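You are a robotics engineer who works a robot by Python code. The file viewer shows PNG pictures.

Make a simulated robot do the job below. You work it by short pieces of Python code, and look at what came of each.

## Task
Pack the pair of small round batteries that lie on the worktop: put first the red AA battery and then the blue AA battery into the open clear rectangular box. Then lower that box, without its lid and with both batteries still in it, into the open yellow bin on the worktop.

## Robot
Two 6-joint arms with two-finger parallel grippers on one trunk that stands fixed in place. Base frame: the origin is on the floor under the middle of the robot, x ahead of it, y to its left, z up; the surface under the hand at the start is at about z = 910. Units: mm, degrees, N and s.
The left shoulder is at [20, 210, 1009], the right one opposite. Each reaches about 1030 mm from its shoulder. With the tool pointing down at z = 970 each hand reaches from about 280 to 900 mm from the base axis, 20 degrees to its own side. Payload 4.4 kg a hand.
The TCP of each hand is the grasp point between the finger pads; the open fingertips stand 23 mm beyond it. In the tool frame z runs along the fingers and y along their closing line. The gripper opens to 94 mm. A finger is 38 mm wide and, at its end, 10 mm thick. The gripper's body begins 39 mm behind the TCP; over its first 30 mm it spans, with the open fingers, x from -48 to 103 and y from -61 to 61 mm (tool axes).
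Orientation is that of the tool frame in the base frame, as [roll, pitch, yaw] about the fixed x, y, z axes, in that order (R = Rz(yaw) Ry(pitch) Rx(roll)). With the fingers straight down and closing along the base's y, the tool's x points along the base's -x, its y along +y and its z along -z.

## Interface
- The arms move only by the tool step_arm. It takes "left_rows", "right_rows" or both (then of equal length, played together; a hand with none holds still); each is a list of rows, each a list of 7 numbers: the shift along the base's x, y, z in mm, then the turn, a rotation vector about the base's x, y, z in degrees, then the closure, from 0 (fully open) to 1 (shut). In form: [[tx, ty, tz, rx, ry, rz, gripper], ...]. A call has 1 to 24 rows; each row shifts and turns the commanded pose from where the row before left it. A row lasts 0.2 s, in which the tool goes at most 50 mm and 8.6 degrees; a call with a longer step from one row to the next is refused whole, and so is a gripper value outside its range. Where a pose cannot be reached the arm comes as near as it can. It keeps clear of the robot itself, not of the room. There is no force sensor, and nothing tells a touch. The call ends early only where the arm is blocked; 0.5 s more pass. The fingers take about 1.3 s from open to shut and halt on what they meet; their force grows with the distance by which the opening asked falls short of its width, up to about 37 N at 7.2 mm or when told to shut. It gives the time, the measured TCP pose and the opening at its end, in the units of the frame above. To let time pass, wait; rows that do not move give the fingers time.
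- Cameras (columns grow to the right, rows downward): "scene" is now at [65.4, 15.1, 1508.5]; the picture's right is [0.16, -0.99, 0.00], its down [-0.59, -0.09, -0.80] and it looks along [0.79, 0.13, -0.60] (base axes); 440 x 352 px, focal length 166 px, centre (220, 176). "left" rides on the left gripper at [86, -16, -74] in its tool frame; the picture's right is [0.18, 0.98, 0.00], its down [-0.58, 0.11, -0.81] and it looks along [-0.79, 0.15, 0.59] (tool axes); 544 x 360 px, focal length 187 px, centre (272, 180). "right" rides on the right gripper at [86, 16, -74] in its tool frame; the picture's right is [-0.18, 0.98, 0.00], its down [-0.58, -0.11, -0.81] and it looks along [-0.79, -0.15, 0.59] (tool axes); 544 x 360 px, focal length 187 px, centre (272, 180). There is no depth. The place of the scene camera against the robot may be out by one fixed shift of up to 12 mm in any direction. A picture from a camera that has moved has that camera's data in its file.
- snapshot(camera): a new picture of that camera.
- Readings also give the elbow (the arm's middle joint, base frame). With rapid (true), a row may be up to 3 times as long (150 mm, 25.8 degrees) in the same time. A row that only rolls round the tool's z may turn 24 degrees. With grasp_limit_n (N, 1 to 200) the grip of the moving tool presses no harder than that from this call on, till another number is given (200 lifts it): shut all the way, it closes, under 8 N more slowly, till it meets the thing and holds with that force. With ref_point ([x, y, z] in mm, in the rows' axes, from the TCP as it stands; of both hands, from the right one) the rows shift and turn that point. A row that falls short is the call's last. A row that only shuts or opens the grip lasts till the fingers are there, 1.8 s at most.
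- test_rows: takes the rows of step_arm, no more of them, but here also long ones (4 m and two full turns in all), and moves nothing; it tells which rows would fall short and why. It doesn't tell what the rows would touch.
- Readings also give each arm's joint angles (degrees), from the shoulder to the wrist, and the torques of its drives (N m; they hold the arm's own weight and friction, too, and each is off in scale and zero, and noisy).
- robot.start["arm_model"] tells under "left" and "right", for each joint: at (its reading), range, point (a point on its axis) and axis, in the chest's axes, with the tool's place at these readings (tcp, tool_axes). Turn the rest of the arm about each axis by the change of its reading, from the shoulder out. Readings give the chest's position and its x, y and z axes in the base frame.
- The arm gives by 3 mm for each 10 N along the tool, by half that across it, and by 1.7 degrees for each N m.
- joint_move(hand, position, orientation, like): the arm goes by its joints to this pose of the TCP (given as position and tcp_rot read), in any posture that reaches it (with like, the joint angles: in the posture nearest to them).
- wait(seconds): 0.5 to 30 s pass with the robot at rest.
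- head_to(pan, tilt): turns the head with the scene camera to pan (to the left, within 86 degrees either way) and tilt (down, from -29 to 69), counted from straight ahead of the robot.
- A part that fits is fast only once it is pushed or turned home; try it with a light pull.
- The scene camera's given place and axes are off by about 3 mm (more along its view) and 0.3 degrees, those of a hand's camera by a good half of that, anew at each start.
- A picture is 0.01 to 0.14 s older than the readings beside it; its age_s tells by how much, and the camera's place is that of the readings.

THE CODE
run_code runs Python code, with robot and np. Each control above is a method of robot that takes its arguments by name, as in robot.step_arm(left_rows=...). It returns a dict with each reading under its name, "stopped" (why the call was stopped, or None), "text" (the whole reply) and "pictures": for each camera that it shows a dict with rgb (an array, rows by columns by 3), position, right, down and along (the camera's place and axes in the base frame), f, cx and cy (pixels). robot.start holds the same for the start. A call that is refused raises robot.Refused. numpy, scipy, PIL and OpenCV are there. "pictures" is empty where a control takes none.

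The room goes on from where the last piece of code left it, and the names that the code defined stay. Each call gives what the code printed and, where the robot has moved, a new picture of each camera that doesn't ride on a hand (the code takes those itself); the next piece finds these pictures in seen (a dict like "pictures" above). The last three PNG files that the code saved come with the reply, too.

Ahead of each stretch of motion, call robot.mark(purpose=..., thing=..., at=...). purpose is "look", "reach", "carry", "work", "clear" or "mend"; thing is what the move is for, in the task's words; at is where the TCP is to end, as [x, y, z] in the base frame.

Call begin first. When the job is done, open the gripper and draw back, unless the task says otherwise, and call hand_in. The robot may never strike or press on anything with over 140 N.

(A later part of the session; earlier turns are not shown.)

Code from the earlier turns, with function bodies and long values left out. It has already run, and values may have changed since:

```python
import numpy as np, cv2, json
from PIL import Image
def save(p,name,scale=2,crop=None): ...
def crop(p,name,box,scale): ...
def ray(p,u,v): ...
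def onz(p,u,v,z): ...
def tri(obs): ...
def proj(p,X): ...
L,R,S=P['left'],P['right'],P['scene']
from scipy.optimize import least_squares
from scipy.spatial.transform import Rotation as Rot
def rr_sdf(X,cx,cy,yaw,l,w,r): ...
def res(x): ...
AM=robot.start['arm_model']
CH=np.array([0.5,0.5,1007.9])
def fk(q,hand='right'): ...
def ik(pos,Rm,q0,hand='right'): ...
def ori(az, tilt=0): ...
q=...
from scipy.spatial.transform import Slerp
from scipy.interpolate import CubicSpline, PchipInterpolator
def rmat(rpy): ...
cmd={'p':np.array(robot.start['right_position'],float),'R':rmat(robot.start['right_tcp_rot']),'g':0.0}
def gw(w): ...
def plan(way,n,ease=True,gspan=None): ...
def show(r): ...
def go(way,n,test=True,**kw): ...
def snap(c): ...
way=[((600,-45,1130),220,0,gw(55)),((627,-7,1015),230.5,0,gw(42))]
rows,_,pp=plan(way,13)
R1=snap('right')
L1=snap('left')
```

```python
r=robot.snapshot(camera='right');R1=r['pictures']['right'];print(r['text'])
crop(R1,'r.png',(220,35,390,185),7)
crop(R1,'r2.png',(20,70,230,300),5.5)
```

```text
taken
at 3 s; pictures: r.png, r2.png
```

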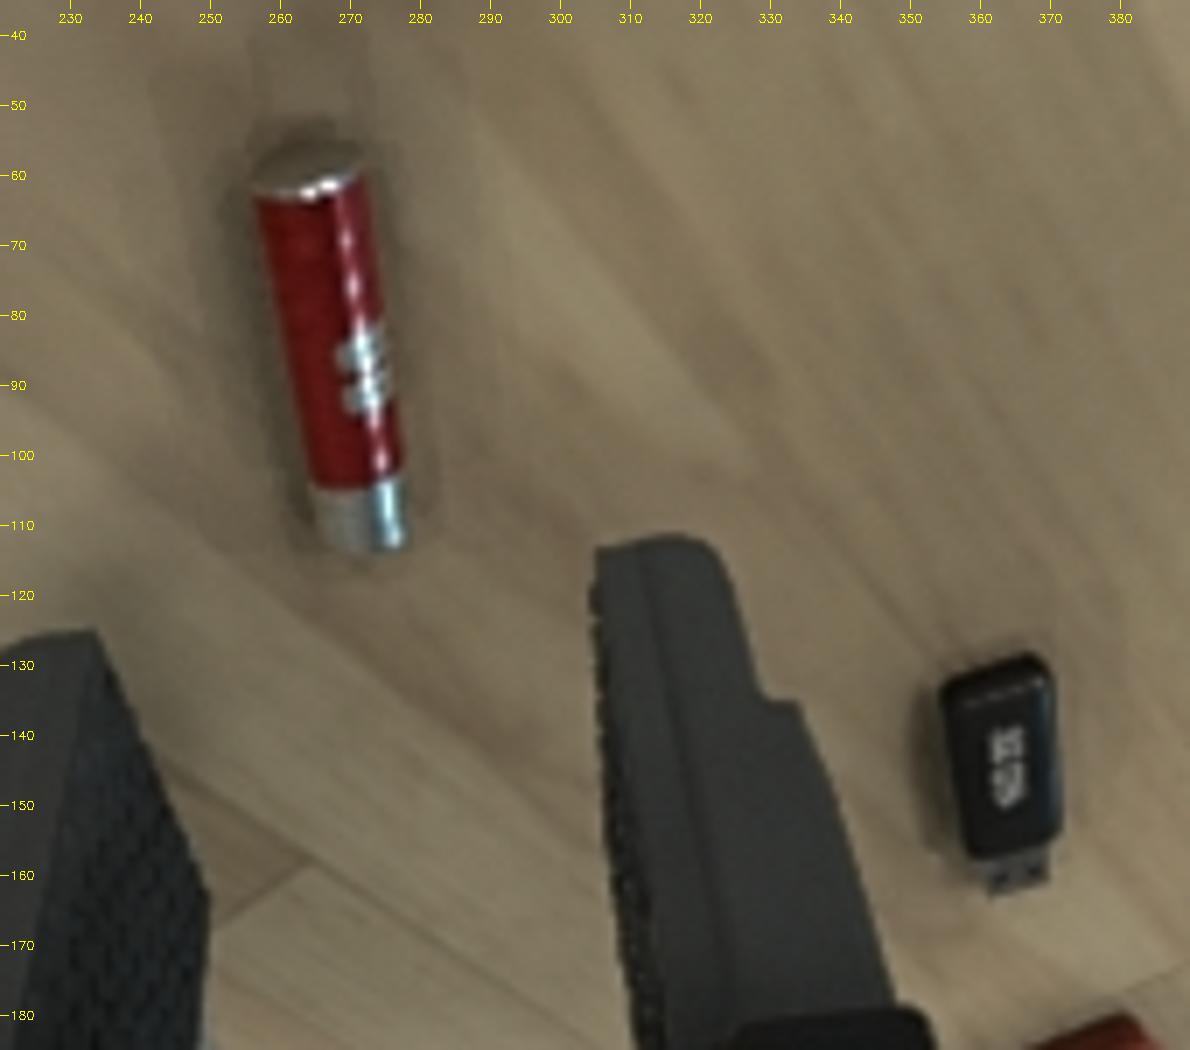

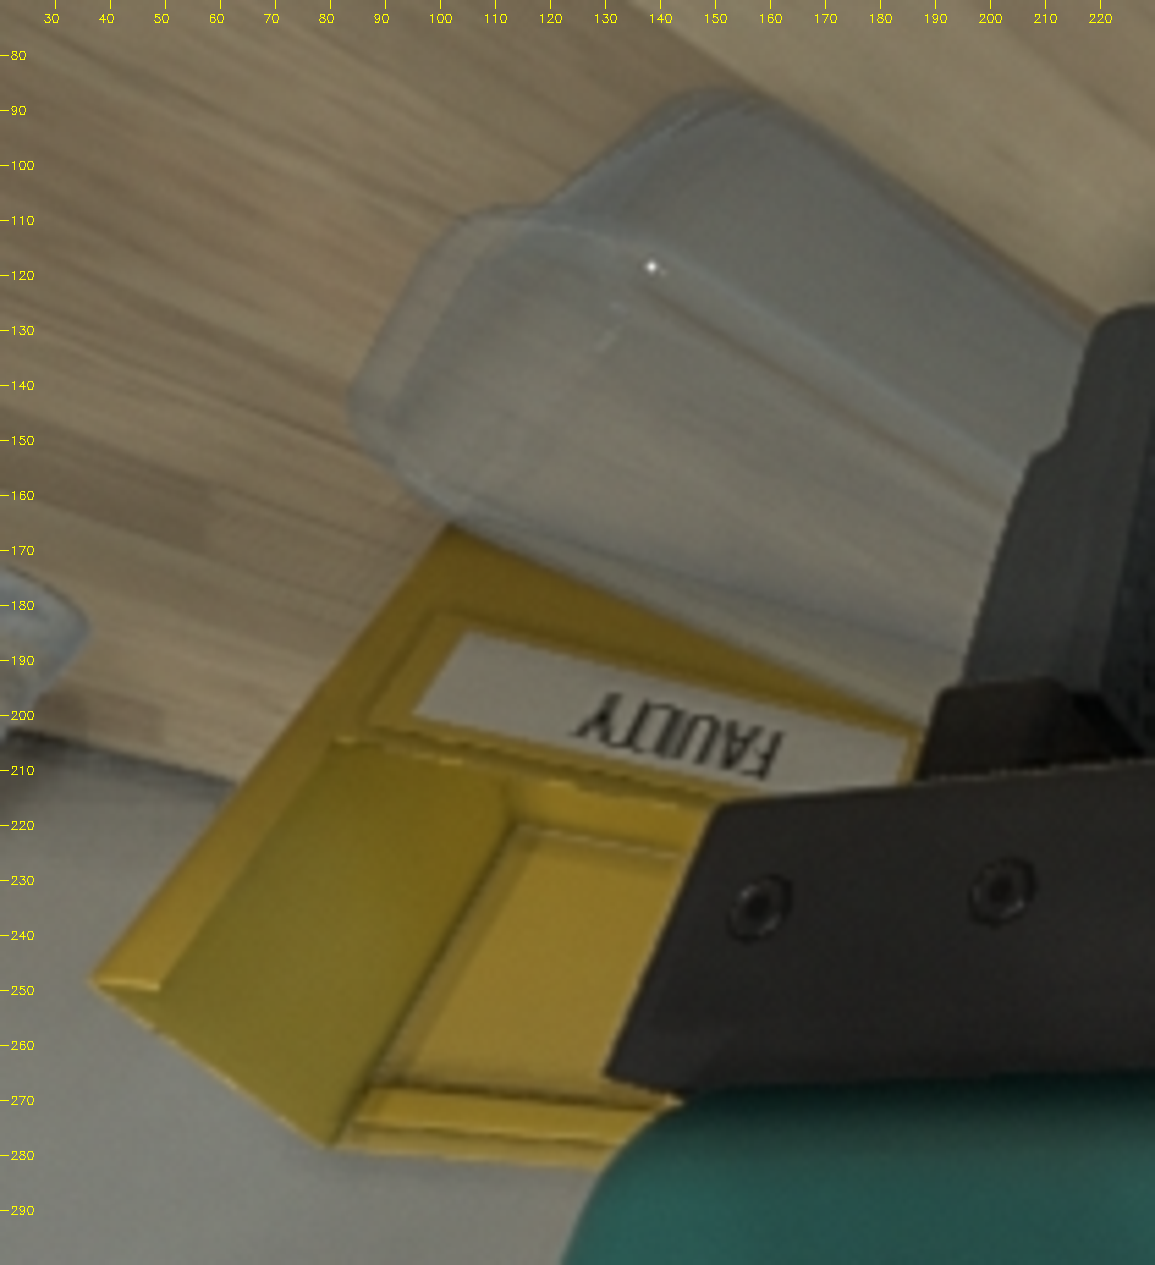

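```python
print({k:v for k,v in r.items() if k!='pictures'})
print({k:v for k,v in R1.items() if k!='rgb'})
print('tile',tri([(L,171.5,71),(R,379,87),(R1,264.3,157.5)]),tri([(R,379,87),(R1,264.3,157.5)]),tri([(L,171.5,71),(R1,264.3,157.5)]))
print('usb',tri([(L,198.5,20.5),(R,429.5,35.3),(R1,364,144.5)]))
print('red end a',tri([(L,107,3.5),(R,355.5,52.5),(R1,264,59)]))
for z in (919,921,923): 
    a=onz(R1,256.3,61,z);b=onz(R1,272.3,59,z);c=onz(R1,265.3,111,z);d=onz(R1,278.5,109,z)
    print(z,a.round(1),b.round(1),c.round(1),d.round(1),np.linalg.norm(a-b),np.linalg.norm(c-d),np.linalg.norm((a+b-c-d)/2),(a+b+c+d)/4)
print('bin right top front',tri([(L,93.5,150.3),(R,320.5,165.5),(R1,36.5,248.5)]))
print('bin right top back',tri([(R,326,199),(R1,80,279)]))
print('post inner',onz(R1,49,250,1042),onz(R1,36.5,248.5,1042))
print('lip',tri([(L,109,135.5),(R,319,153),(R1,81,204.5)]))
print('front bottom',tri([(L,119.5,120),(R,315.5,140),(R1,102,165)]))
# gripper outline in tool frame
Tc=dict(position=np.array([86,16,-74.]),right=np.array([-0.1852,0.9827,0]),down=np.array([-0.5812,-0.111,-0.8062]),along=np.array([-0.7925,-0.1482,0.5916]),f=187.2,cx=272,cy=180)
for n,u,v,z in [('railL',150,216,-39),('railR',399,195,-39),('tipL',233.5,125,23),('tipR',305,113.3,23),('tipLfar',250,163,23)]: print(n,onz(Tc,u,v,z).round(1))
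def onx(p,u,v,x):
    o,d=ray(p,u,v); return o+d*(x-o[0])/d[0]
for n,u,v,x in [('railLtop',130,265,24.5),('railRtop',425,252,24.5),('teal',98,360,48),('teal',469,360,48),('teal',130,282,48),('teal',428,272,48),('teal',272,264,48)]: print(n,onx(Tc,u,v,x).round(1))
crop(L1,'l.png',(0,0,240,190),5)
crop(seen['scene'],'s.png',(200,130,300,220),10)
```

```text
{'stopped': None, 'text': 'taken', 'taken': ''}
{'position': array([ 558.1,  -62. , 1091.8]), 'right': array([-0.6424,  0.7664, -0.0058]), 'down': array([0.4508, 0.3839, 0.8059]), 'along': array([ 0.6199,  0.515 , -0.592 ]), 'f': 187.2, 'cx': 272.0, 'cy': 180.0, 'age_s': 0.04}
tile (array([713.5,  53.6, 912.1]), [1.2, 2.1, 1.2]) (array([724.5,  61.5, 898. ]), [0.5, 0.5]) (array([713.3,  52.9, 910.8]), [0.4, 0.4])
usb (array([607.9, 127.1, 920.9]), [1.1, 1.8, 1.4])
red end a (array([612.5, -25.2, 920.9]), [1.0, 1.0, 0.8])
919 [618.7 -29.6 919. ] [608.9 -20.4 919. ] [650.8   5.3 919. ] [640.2  14.2 919. ] 13.466553150833256 13.845182869140784 47.01533261171408 [629.66335077  -7.63099771 919.        ]
921 [618. -30. 921.] [608.4 -20.9 921. ] [649.7   4.5 921. ] [639.3  13.3 921. ] 13.310690267143066 13.684937697044282 46.471173669448866 [628.83507124  -8.26026857 921.        ]
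923 [617.3 -30.4 923. ] [607.8 -21.3 923. ] [648.6   3.7 923. ] [638.3  12.5 923. ] 13.154827383452783 13.524692524947703 45.927014727183696 [628.00679172  -8.88953943 923.        ]
bin right top front (array([ 868. , -119.3, 1036.5]), [0.9, 2.4, 2.9])
bin right top back (array([1086.4,  -88.1, 1035.2]), [2.6, 2.6])
post inner [ 830.79848452 -106.65292492 1042.        ] [ 831.83693387 -115.04002665 1042.        ]
lip (array([ 871.6, -113.2,  979.6]), [0.6, 0.5, 0.8])
front bottom (array([ 870.6, -116.9,  917.5]), [0.7, 1.1, 1.7])
railL [ 23.2 -48.9 -39. ]
railR [ 21.9  49.8 -39. ]
tipL [ 17.7 -21.2  23. ]
tipR [17.8 23.1 23. ]
tipLfar [-18.8 -21.   23. ]
railLtop [ 24.5 -47.4 -58.9]
railRtop [ 24.5  48.3 -59.2]
teal [ 48.  -21.6 -79.9]
teal [ 48.   35.1 -78.5]
teal [ 48.  -21.4 -68. ]
teal [ 48.  35. -68.]
teal [ 48.    8.9 -65.7]
at 3 s; pictures: l.png, s.png
```

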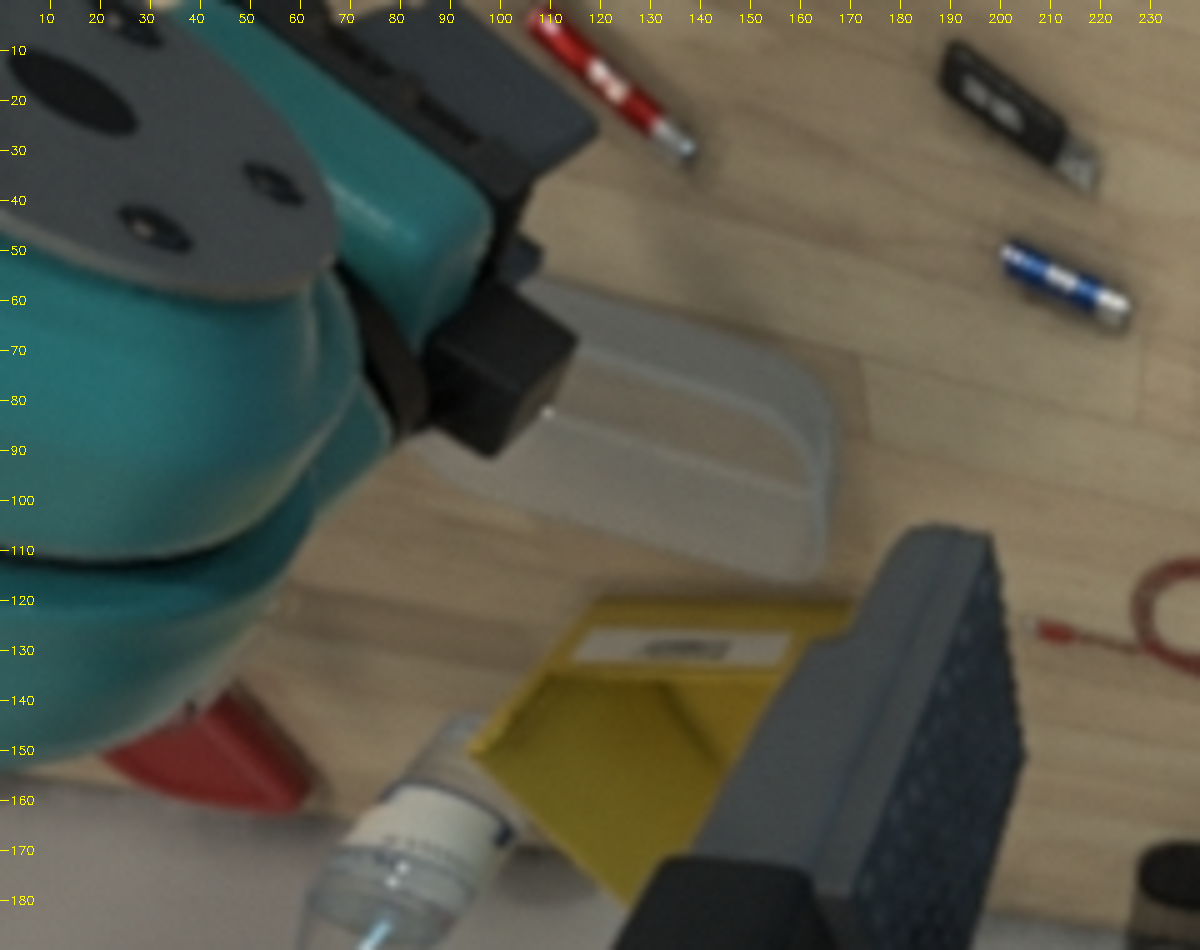

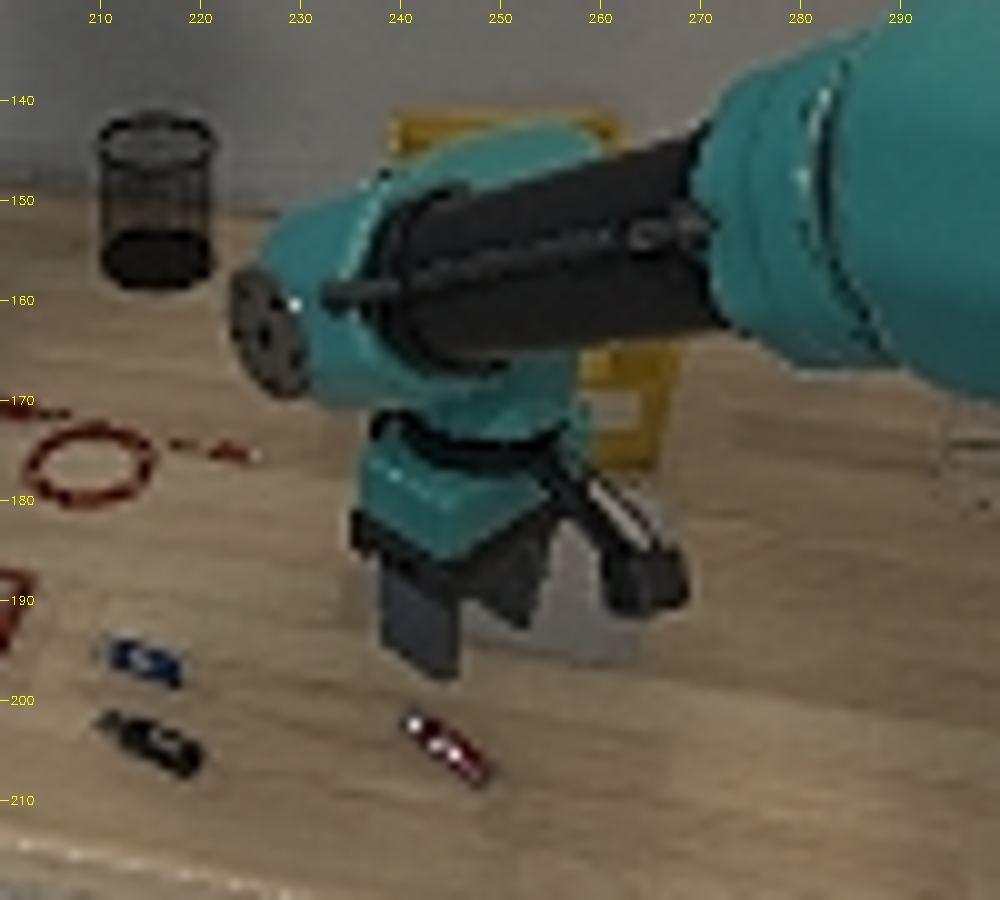

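```python
r=robot.wait(seconds=0.5);show(r)
R1=snap('right');L1=snap('left');print({k:v for k,v in R1.items() if k!='rgb'})
Rm=rmat(r['right_tcp_rot']);p=np.array(r['right_position'])
print('cam in tool',Rm.T@(R1['position']-p))
Rm0=rmat(robot.start['right_tcp_rot']);print(Rm0.T@(R['position']-np.array(robot.start['right_position'])))
def overlay(pic,name,box,scale,polys):
    crop(pic,name,box,scale);a=np.array(Image.open(name)).copy()
    for pts,col in polys:
        uv=(proj(pic,np.array(pts))-box[:2])*scale
        if len(uv)==1: cv2.circle(a,tuple(uv[0].round().astype(int)),3,col,1)
        else: cv2.polylines(a,[uv.round().astype(np.int32)],False,col,1,cv2.LINE_AA)
    Image.fromarray(a).save(name)
def boxl(x0,x1,y0,y1,z0,z1):
    return np.array([[x0,y0,z0],[x1,y0,z0],[x1,y1,z0],[x0,y1,z0],[x0,y0,z0],[x0,y0,z1],[x1,y0,z1],[x1,y0,z0],[x1,y0,z1],[x1,y1,z1],[x1,y1,z0],[x1,y1,z1],[x0,y1,z1],[x0,y1,z0],[x0,y1,z1],[x0,y0,z1]],float)
T=lambda a:a@Rm.T+p
overlay(L1,'l.png',(0,0,160,130),8,[(T(boxl(-23,23,-49,49,-39,-59)),(255,0,0)),(T(boxl(-19,19,21,31,23,-39)),(0,255,0)),(T(boxl(-48,-23,-12,12,-60,-85)),(255,255,0))])
```

```text
t 3.6 stopped None pos [623.8, -5.9, 1018.9] rot [-179.6, -0.1, -129.5] w 41.9 q [-28.7, 42.0, 0.0, 93.0, -21.5, 56.9, -8.1] tq [-9.46, -28.19, -0.15, -10.23, -1.08, 0.08, 0.04]
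 err [-3.2  1.1  3.9] [-0.33 -0.25  0.  ]
{'position': array([ 558.3,  -62.3, 1091.7]), 'right': array([-0.6418,  0.7668, -0.0055]), 'down': array([0.4508, 0.3832, 0.8062]), 'along': array([ 0.6204,  0.5149, -0.5915]), 'f': 187.2, 'cx': 272.0, 'cy': 180.0, 'age_s': 0.048}
cam in tool [ 85.3096801   14.15904411 -72.75183813]
[ 86.56914285  17.03096326 -75.02159553]
at 4 s; pictures: scene, l.png
```

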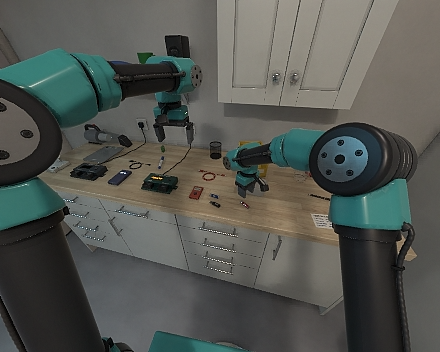

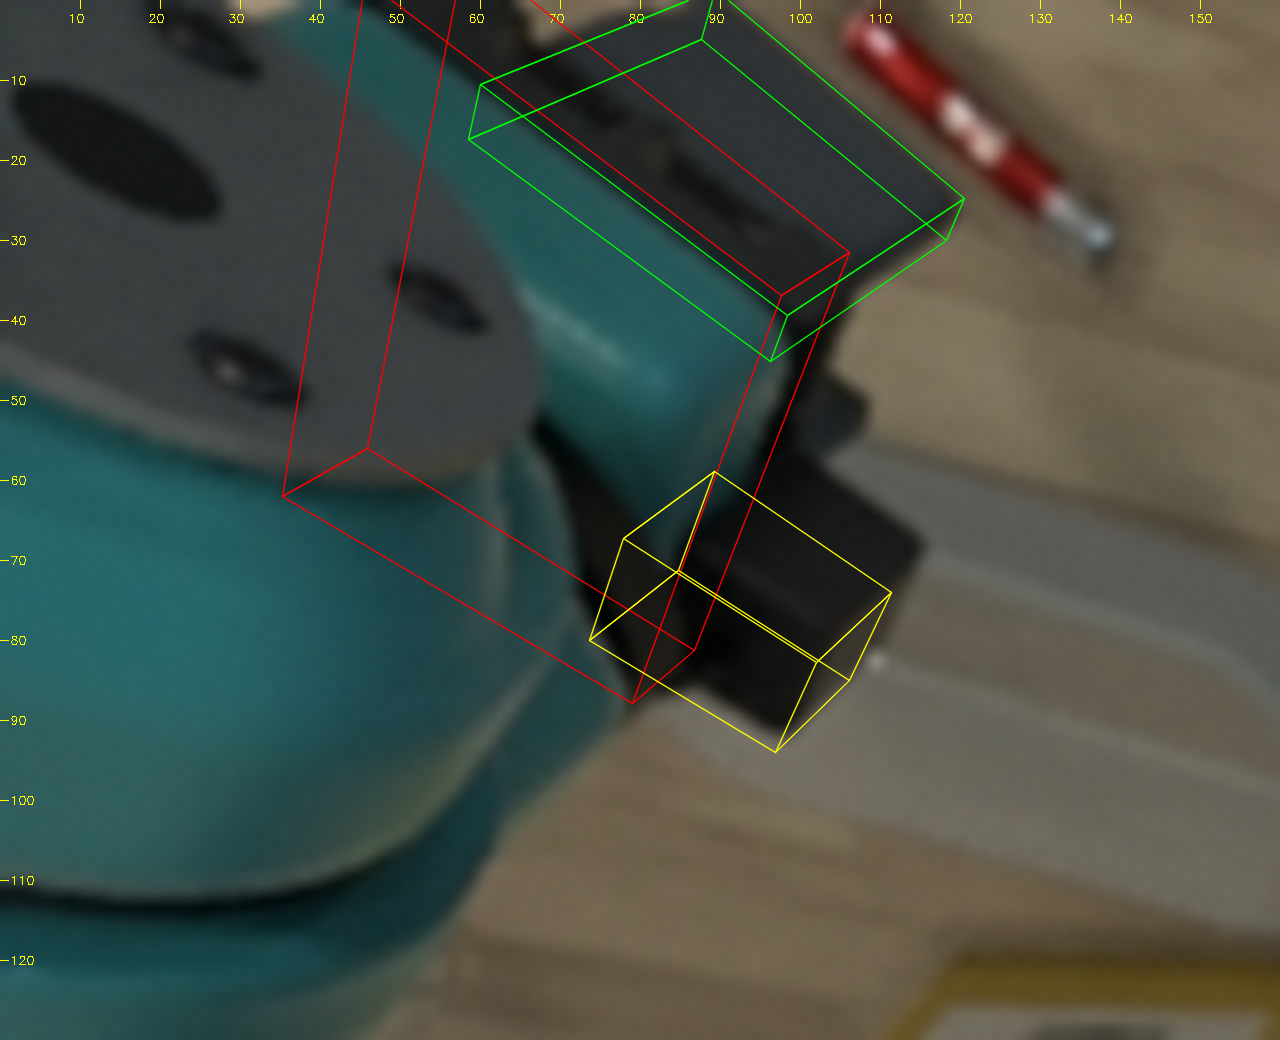

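```python
print(fk(r['right_joint angles'])[0])
r=go([((630.5,-8.5,975),228,0,gw(38)),((630.5,-8.5,936.5),228,0,gw(36))],6)
R2=snap('right');L2=snap('left')
def tcp_from_cam(pic,r): return pic['position']-rmat(r['right_tcp_rot'])@np.array([86,16,-74.])
print(tcp_from_cam(R2,r),fk(r['right_joint angles'])[0])
save(R2,'r.png',2.5)
```

```text
[ 624.98872654   -6.09378141 1017.66081629]
max step 21.8 1.4
t 5.4 stopped None pos [629.3, -7.3, 937.9] rot [-179.8, -0.1, -131.9] w 36.5 q [-26.1, 47.3, 0.0, 96.5, -24.8, 48.2, -3.5] tq [-10.27, -29.59, 0.02, -9.65, -0.87, 0.17, 0.07]
 err [-1.2  1.2  1.4] [-0.21 -0.08  0.1 ]
[629.44849844  -5.34312483 938.70631564] [630.09293523  -6.86844296 936.79242816]
at 5 s; pictures: scene, r.png
```

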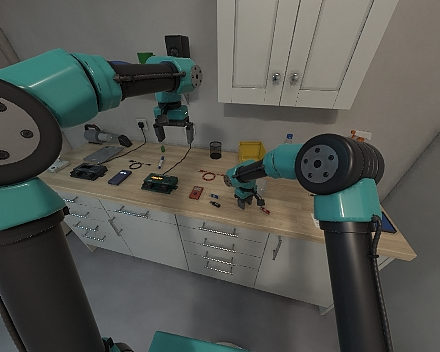

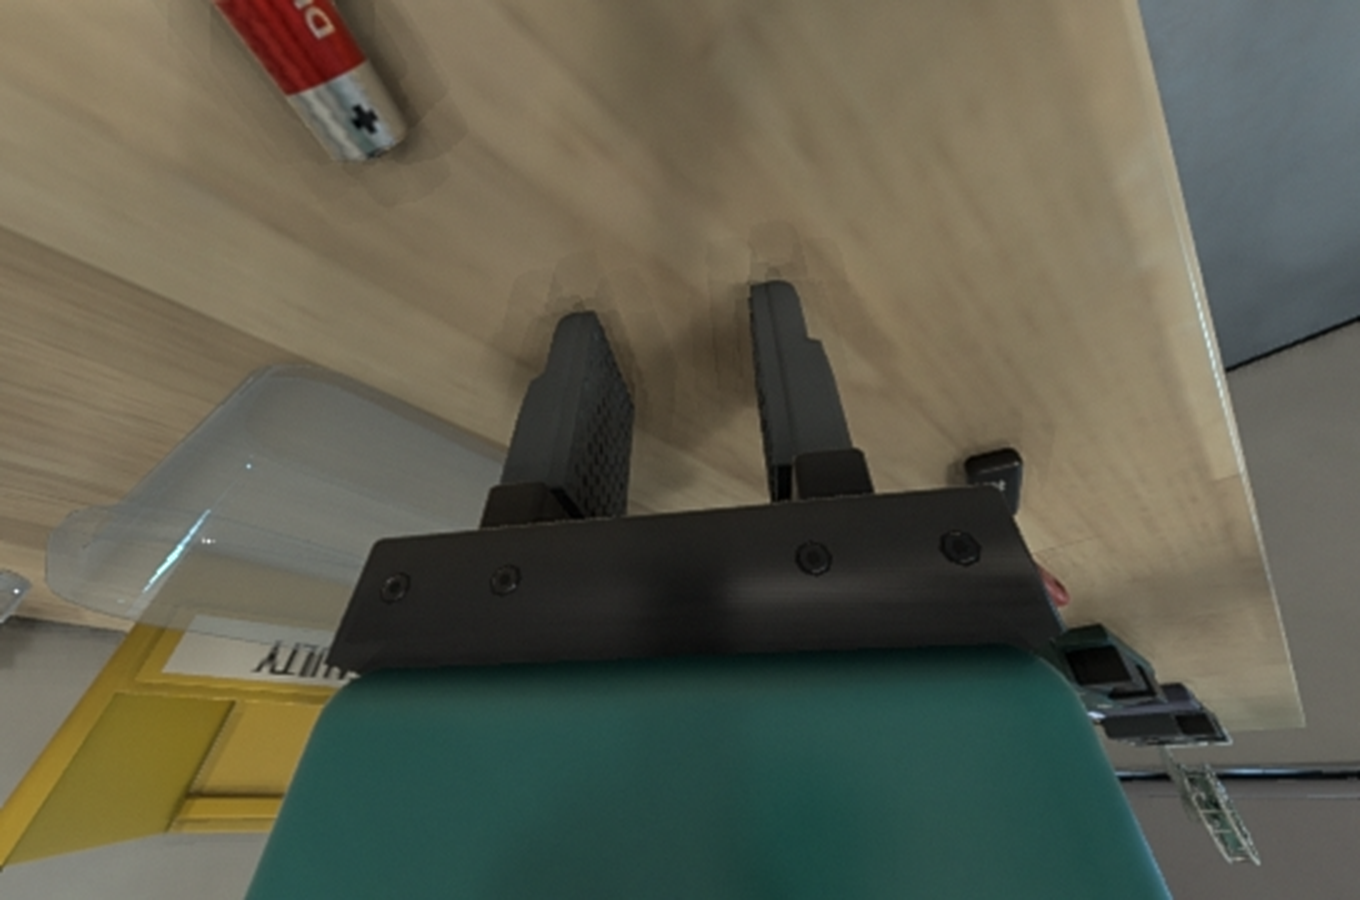

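```python
R2b=snap('right');S2=snap('scene')
r=robot.wait(seconds=0.5)
R2c=snap('right');L2c=snap('left');S2c=snap('scene')
for a in (R2b,R2c): print(np.abs(a['rgb'][:80,70:180].astype(int)-R2['rgb'][:80,70:180]).mean())
crop(R2c,'r.png',(60,0,360,180),4)
crop(S2c,'s.png',(200,150,300,230),11)
crop(L2c,'l.png',(0,0,240,190),5)
```

```text
4.758977272727273
2.8904924242424244
at 6 s; pictures: scene, r.png, s.png, l.png
```

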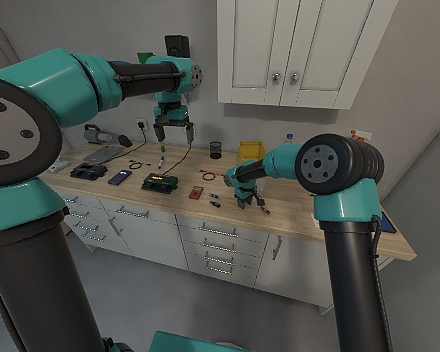

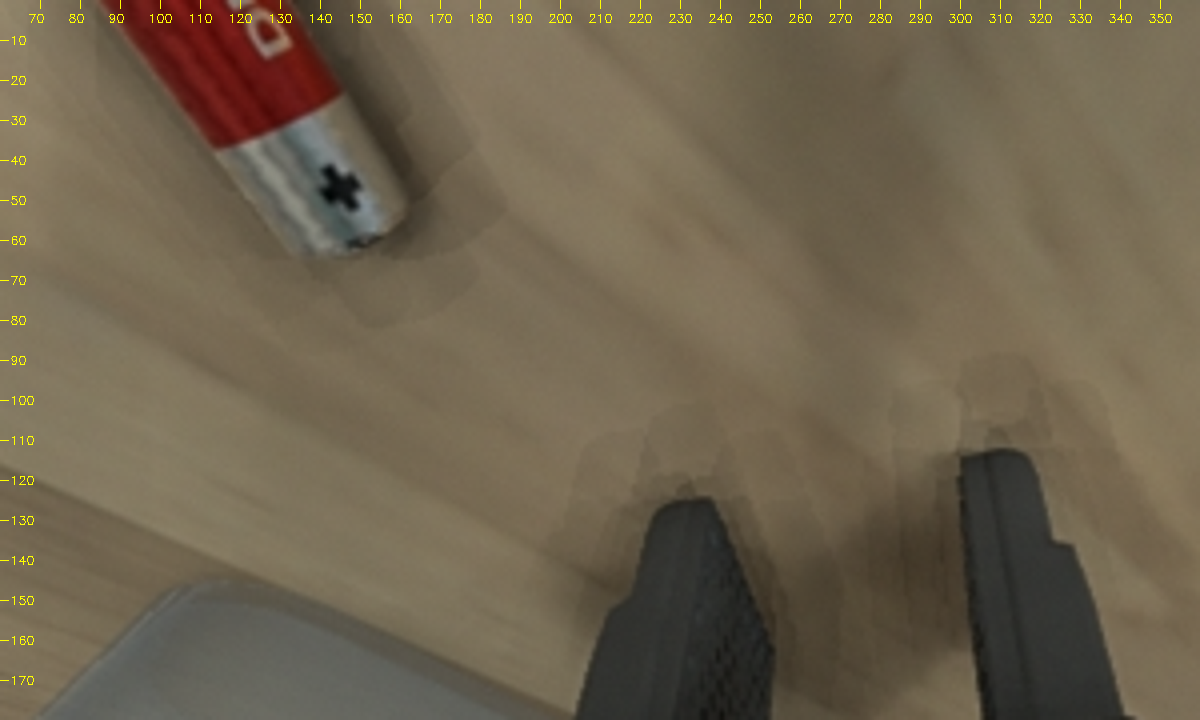

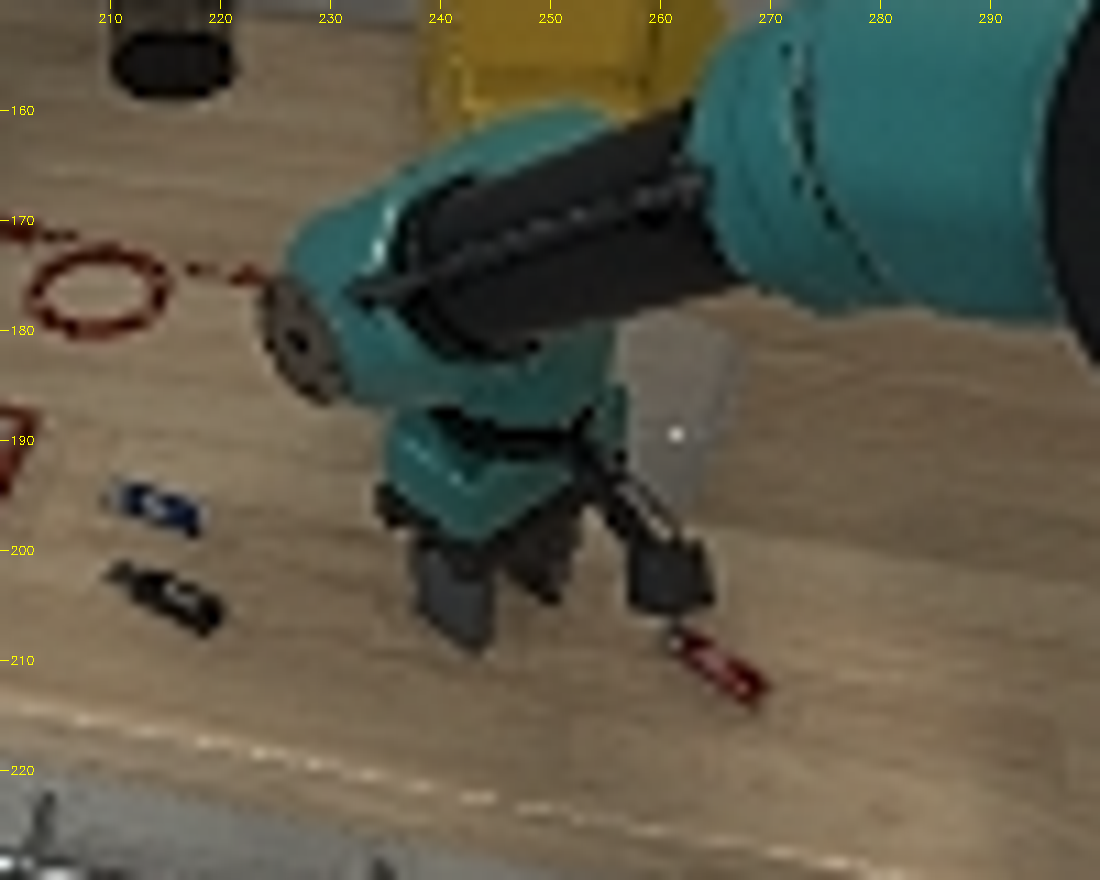

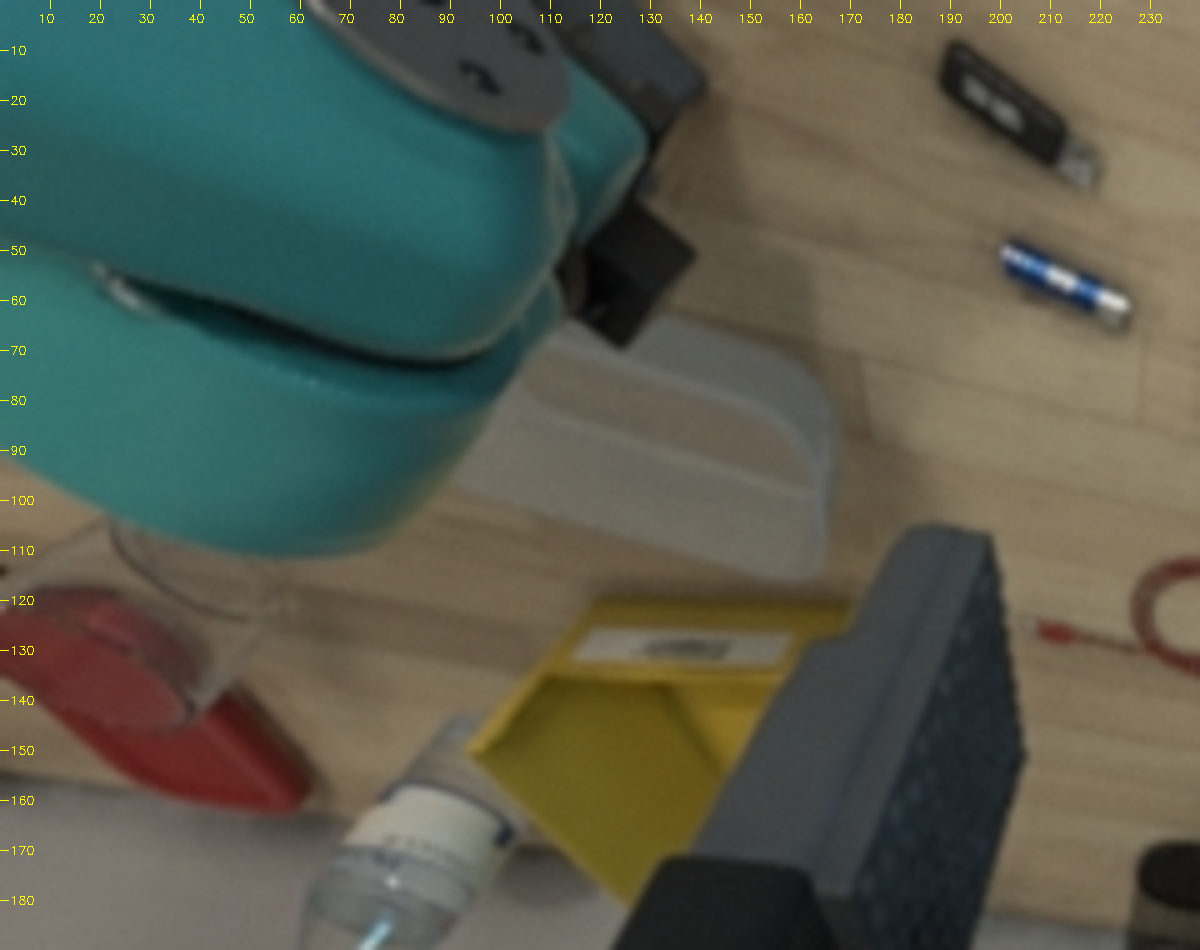

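```python
for z in (916,918,920):
    a=onz(R2c,85.5,0,z);b=onz(R2c,131,0,z);c=onz(R2c,134.5,62,z);d=onz(R2c,162,52,z)
    e1=c-a;e2=d-b;u=(e1/np.linalg.norm(e1)+e2/np.linalg.norm(e2));u/=np.linalg.norm(u);n=np.array([-u[1],u[0],0])
    print(z,a.round(1),b.round(1),c.round(1),d.round(1),'az',np.degrees(np.arctan2(u[1],u[0])).round(1),'w',((b-a)@n).round(1),((d-c)@n).round(1),'centre',((c+d)/2-24*u).round(1))
print('scene',onz(S2c,265,210.3,919),'was',onz(S,245,204.7,919))
crop(R2c,'r.png',(0,130,220,360),5)
crop(R2c,'r2.png',(360,150,544,360),5)
```

```text
916 [ 616.6 -104.6  916. ] [606.  -90.8 916. ] [629.9 -86.8 916. ] [617.5 -77.5 916. ] az 51.3 w 16.8 15.5 centre [ 608.7 -100.8  916. ]
918 [ 615.4 -103.6  918. ] [605.1 -90.2 918. ] [628.4 -86.2 918. ] [616.3 -77.1 918. ] az 51.3 w 16.5 15.2 centre [ 607.3 -100.4  918. ]
920 [ 614.2 -102.6  920. ] [604.1 -89.5 920. ] [627.  -85.6 920. ] [615.1 -76.7 920. ] az 51.3 w 16.1 14.9 centre [606.  -99.9 920. ]
scene [ 612.23349331 -109.5032006   919.        ] was [633.1166313  -16.58203796 919.        ]
at 6 s; pictures: r.png, r2.png
```

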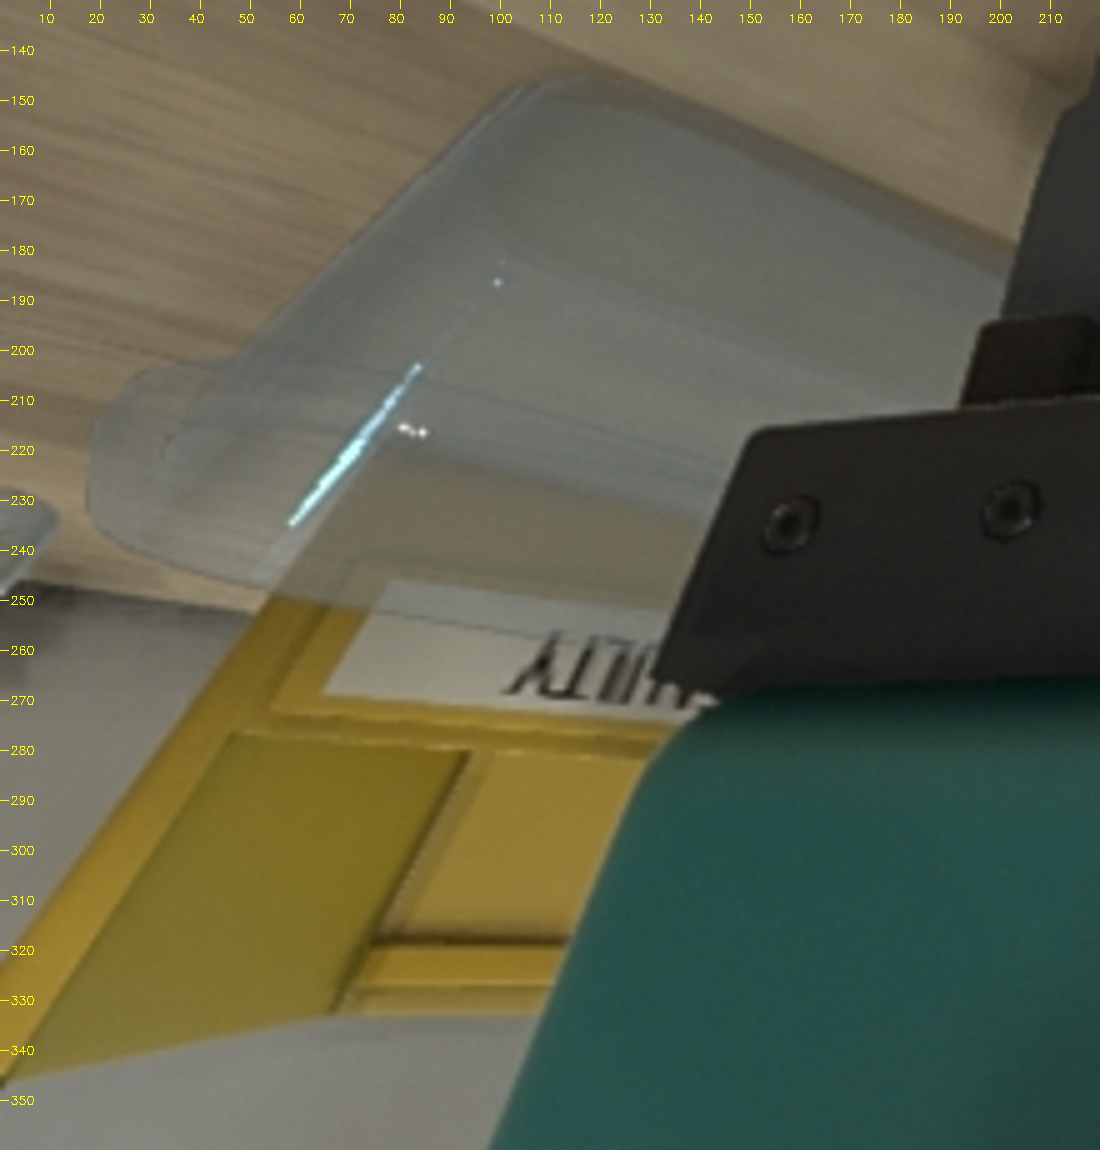

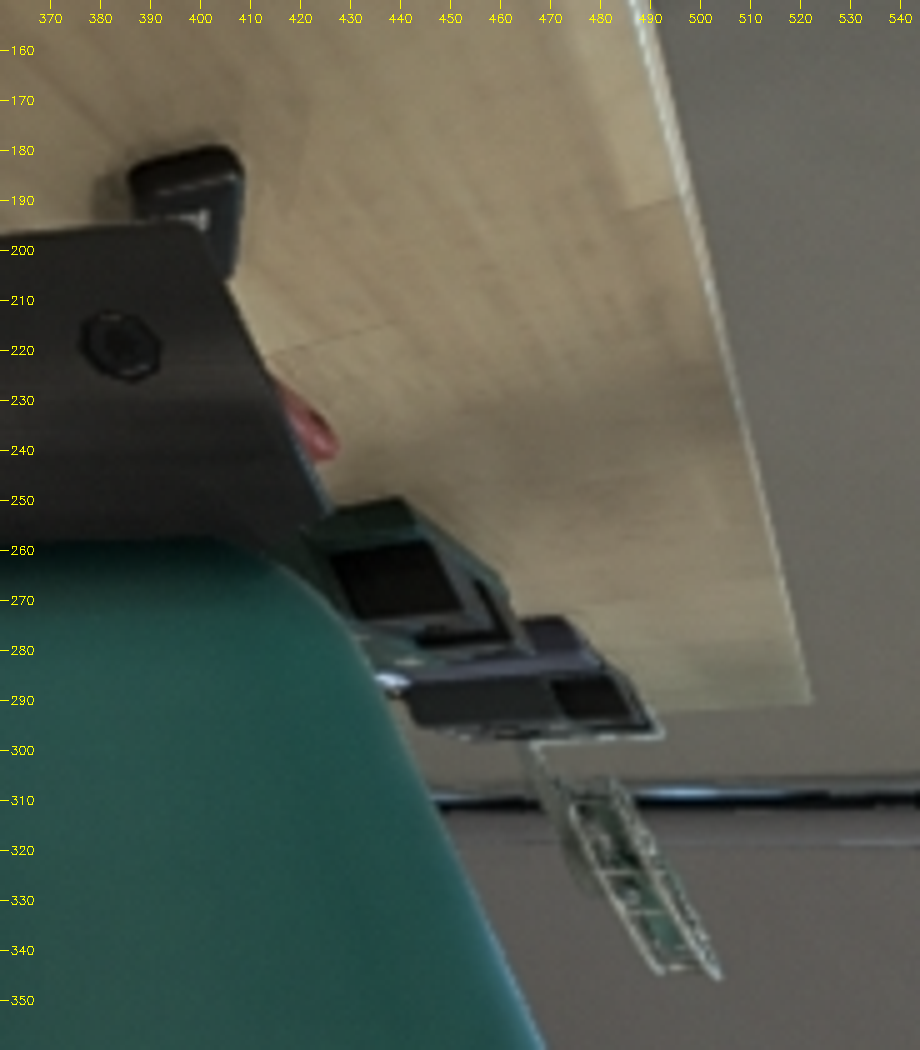

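```python
def ortho(pic,z,x0,x1,y0,y1,res=1.):
    xs=np.arange(x0,x1,res);ys=np.arange(y0,y1,res)
    X,Y=np.meshgrid(xs,ys,indexing='ij');W=np.stack([X,Y,np.full_like(X,z,dtype=float)],-1)
    uv=proj(pic,W)-0.5
    return cv2.remap(pic['rgb'],uv[...,0].astype(np.float32),uv[...,1].astype(np.float32),cv2.INTER_CUBIC)
def hp(a):
    g=a.astype(np.float32).mean(2);return cv2.GaussianBlur(g,(0,0),1)-cv2.GaussianBlur(g,(0,0),5)
for reg in [(530,575,0,110),(660,760,-190,-130)]:
    print([(z,round(float(np.corrcoef(hp(ortho(R1,z,*reg)).ravel(),hp(ortho(R2c,z,*reg)).ravel())[0,1]),2)) for z in range(904,921,2)])
print(tri([(R1,435.5,143),(R2c,495.5,190)]))
robot.mark(purpose='mend',thing='red AA battery',at=[608,-101,937])
r=go([((628,-16,972),228.5,0,gw(38)),((617,-62,982),230,0,gw(38)),((608,-101,970),231,0,gw(38))],7)
R3=snap('right');print(tcp_from_cam(R3,r),fk(r['right_joint angles'])[0])
crop(R3,'r.png',(170,30,400,220),5)
```

```text
[(904, 0.08), (906, 0.13), (908, 0.18), (910, 0.24), (912, 0.29), (914, 0.36), (916, 0.39), (918, 0.42), (920, 0.43)]
[(904, 0.02), (906, 0.03), (908, 0.04), (910, 0.06), (912, 0.05), (914, 0.04), (916, 0.01), (918, -0.01), (920, -0.02)]
(array([550.2, 195.2, 916.1]), [1.3, 1.3])
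max step 31.2 0.9
t 7.7 stopped None pos [608.1, -99.9, 970.3] rot [-179.8, 0.0, -129.1] w 38.4 q [-20.4, 38.1, 0.0, 104.4, -26.1, 47.7, -11.1] tq [-9.24, -26.44, 0.06, -9.08, -1.05, 0.08, 0.07]
 err [0.1 1.1 0.3] [-0.13 -0.16 -0.1 ]
[607.55524546 -99.71366917 971.65630126] [608.91479939 -99.68684683 969.73557959]
at 8 s; pictures: scene, r.png
```

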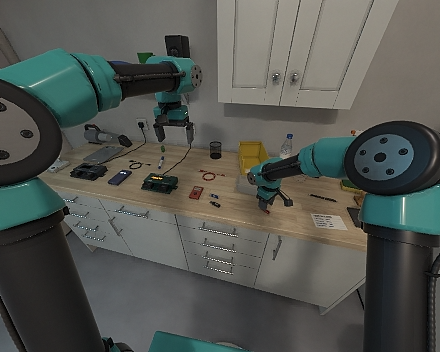

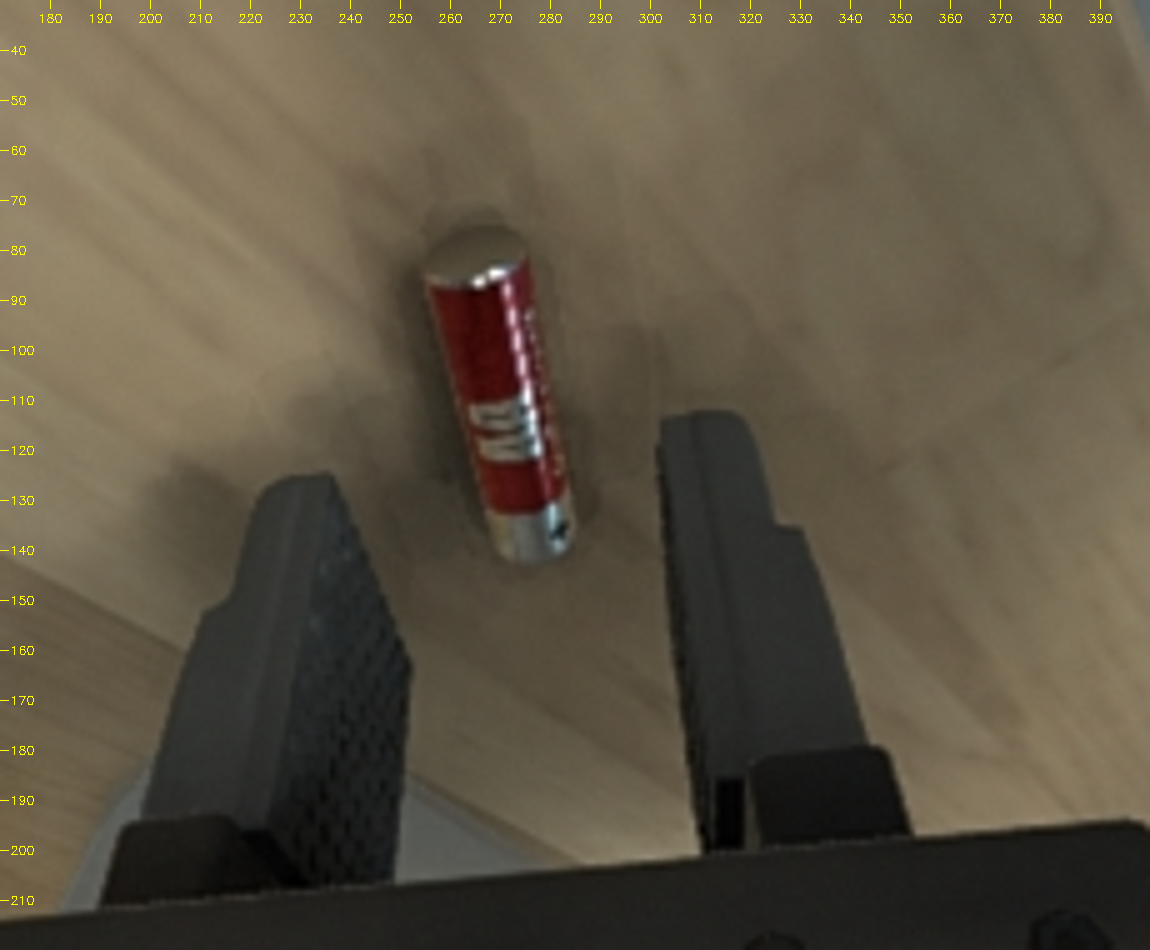

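```python
print('plus',tri([(R2c,145,46.5),(R3,282,136.3)]))
for z in (917,919,921):
    a=onz(R3,255,83,z);b=onz(R3,275.3,80,z);c=onz(R3,268.7,139,z);d=onz(R3,285.3,135.5,z)
    u=(c+d-a-b)/2
    print(z,np.linalg.norm(a-b).round(1),np.linalg.norm(c-d).round(1),np.linalg.norm(u).round(1),np.degrees(np.arctan2(u[1],u[0])).round(1),((a+b+c+d)/4).round(1))
# table height from wood grain, allowing a small sideways shift
for A,B,reg in [(R3,R2c,(560,600,-60,60)),(R3,R1,(550,600,-50,60))]:
    print([(z,round(float(np.corrcoef(hp(ortho(A,z,*reg)).ravel(),hp(ortho(B,z,*reg)).ravel())[0,1]),2)) for z in range(904,921,2)])
save(R3,'r.png',2.5)
```

```text
plus (array([615.9, -82.2, 922.5]), [0.2, 0.2])
917 13.9 15.2 49.4 50.8 [ 607.6 -100.7  917. ]
919 13.7 14.9 48.6 50.8 [ 606.6 -101.5  919. ]
921 13.5 14.7 47.9 50.8 [ 605.5 -102.4  921. ]
[(904, 0.06), (906, 0.05), (908, 0.03), (910, 0.01), (912, -0.0), (914, -0.02), (916, -0.01), (918, 0.01), (920, 0.02)]
[(904, 0.09), (906, 0.1), (908, 0.1), (910, 0.09), (912, 0.09), (914, 0.08), (916, 0.07), (918, 0.06), (920, 0.06)]
at 8 s; pictures: r.png
```

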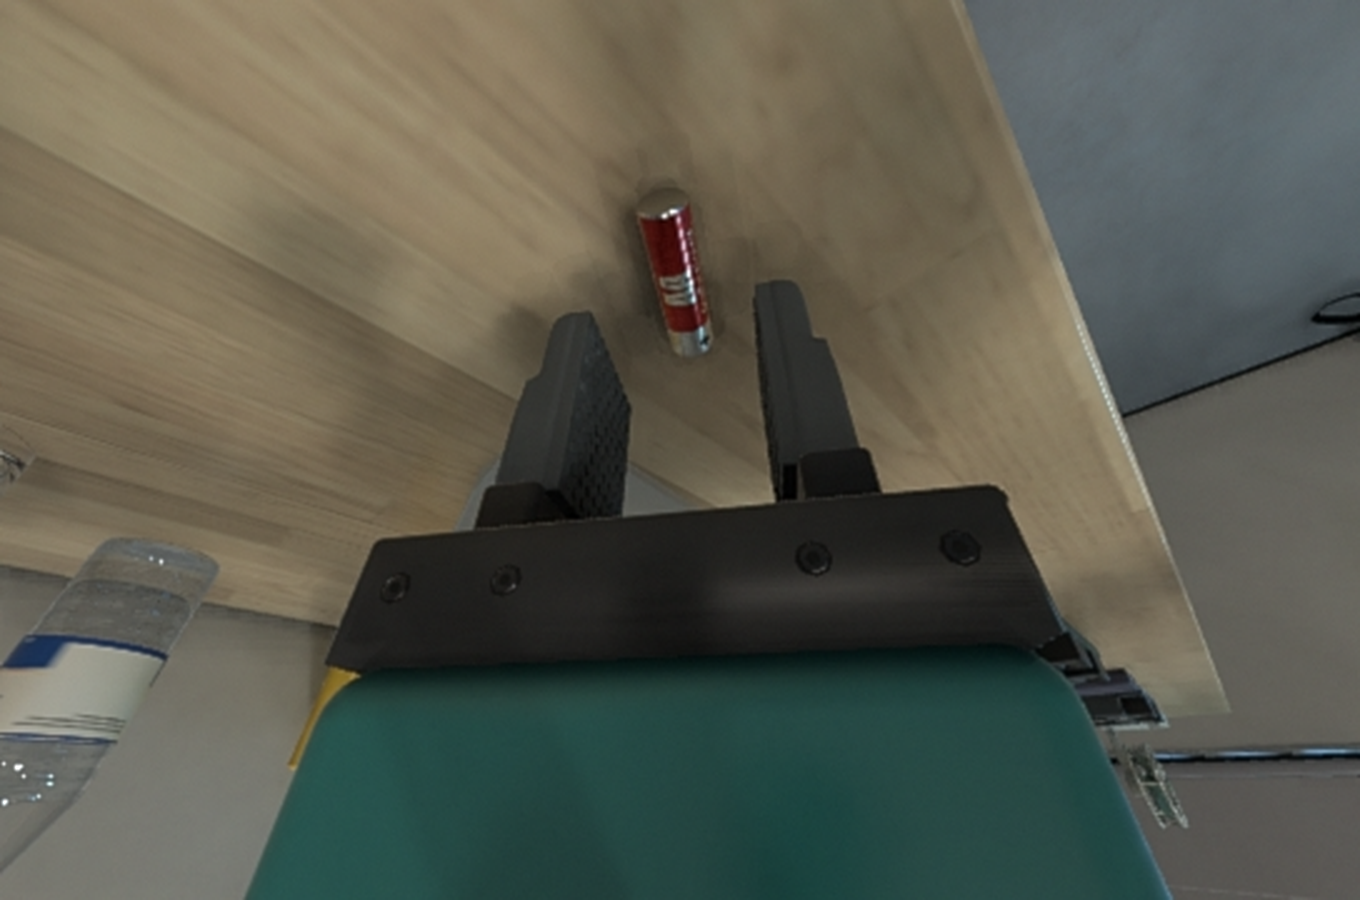

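```python
robot.mark(purpose='reach',thing='red AA battery',at=[607,-101,936])
r=go([((607.3,-101.8,935),230.8,0,gw(34))],4)
def grip(g,**kw):
    r=robot.step_arm(right_rows=[[0,0,0,0,0,0,g]],**kw);cmd['g']=g;show(r);return r
R4=snap('right')
a=R4['rgb'][115:160,255:295].astype(int);nred=((a[...,0]>1.8*a[...,1])&(a[...,0]>60)).sum();print('red px',nred)
if nred>200: r=grip(1.0,grasp_limit_n=20)
R4=snap('right');print(tcp_from_cam(R4,r))
crop(R4,'r.png',(170,60,400,220),5)
```

```text
max step 13.1 0.1
t 8.8 stopped None pos [607.3, -102.5, 935.6] rot [-179.8, -0.1, -129.1] w 34.2 q [-19.2, 40.4, 0.0, 106.4, -28.4, 43.6, -9.2] tq [-9.33, -28.18, 0.05, -8.77, -0.97, 0.01, 0.05]
 err [ 0.  -0.7  0.6] [-0.2  -0.09  0.1 ]
red px 278
t 10.4 stopped None pos [607.2, -102.6, 935.9] rot [-179.7, -0.1, -129.1] w 13.2 q [-19.2, 40.3, 0.0, 106.5, -28.4, 43.6, -9.2] tq [-9.57, -27.48, -0.09, -8.8, -0.89, 0.06, 0.04]
 err [-0.1 -0.8  0.9] [-0.27 -0.17  0.1 ]
[ 606.37393594 -101.79526261  936.53480413]
at 10 s; pictures: scene, r.png
```

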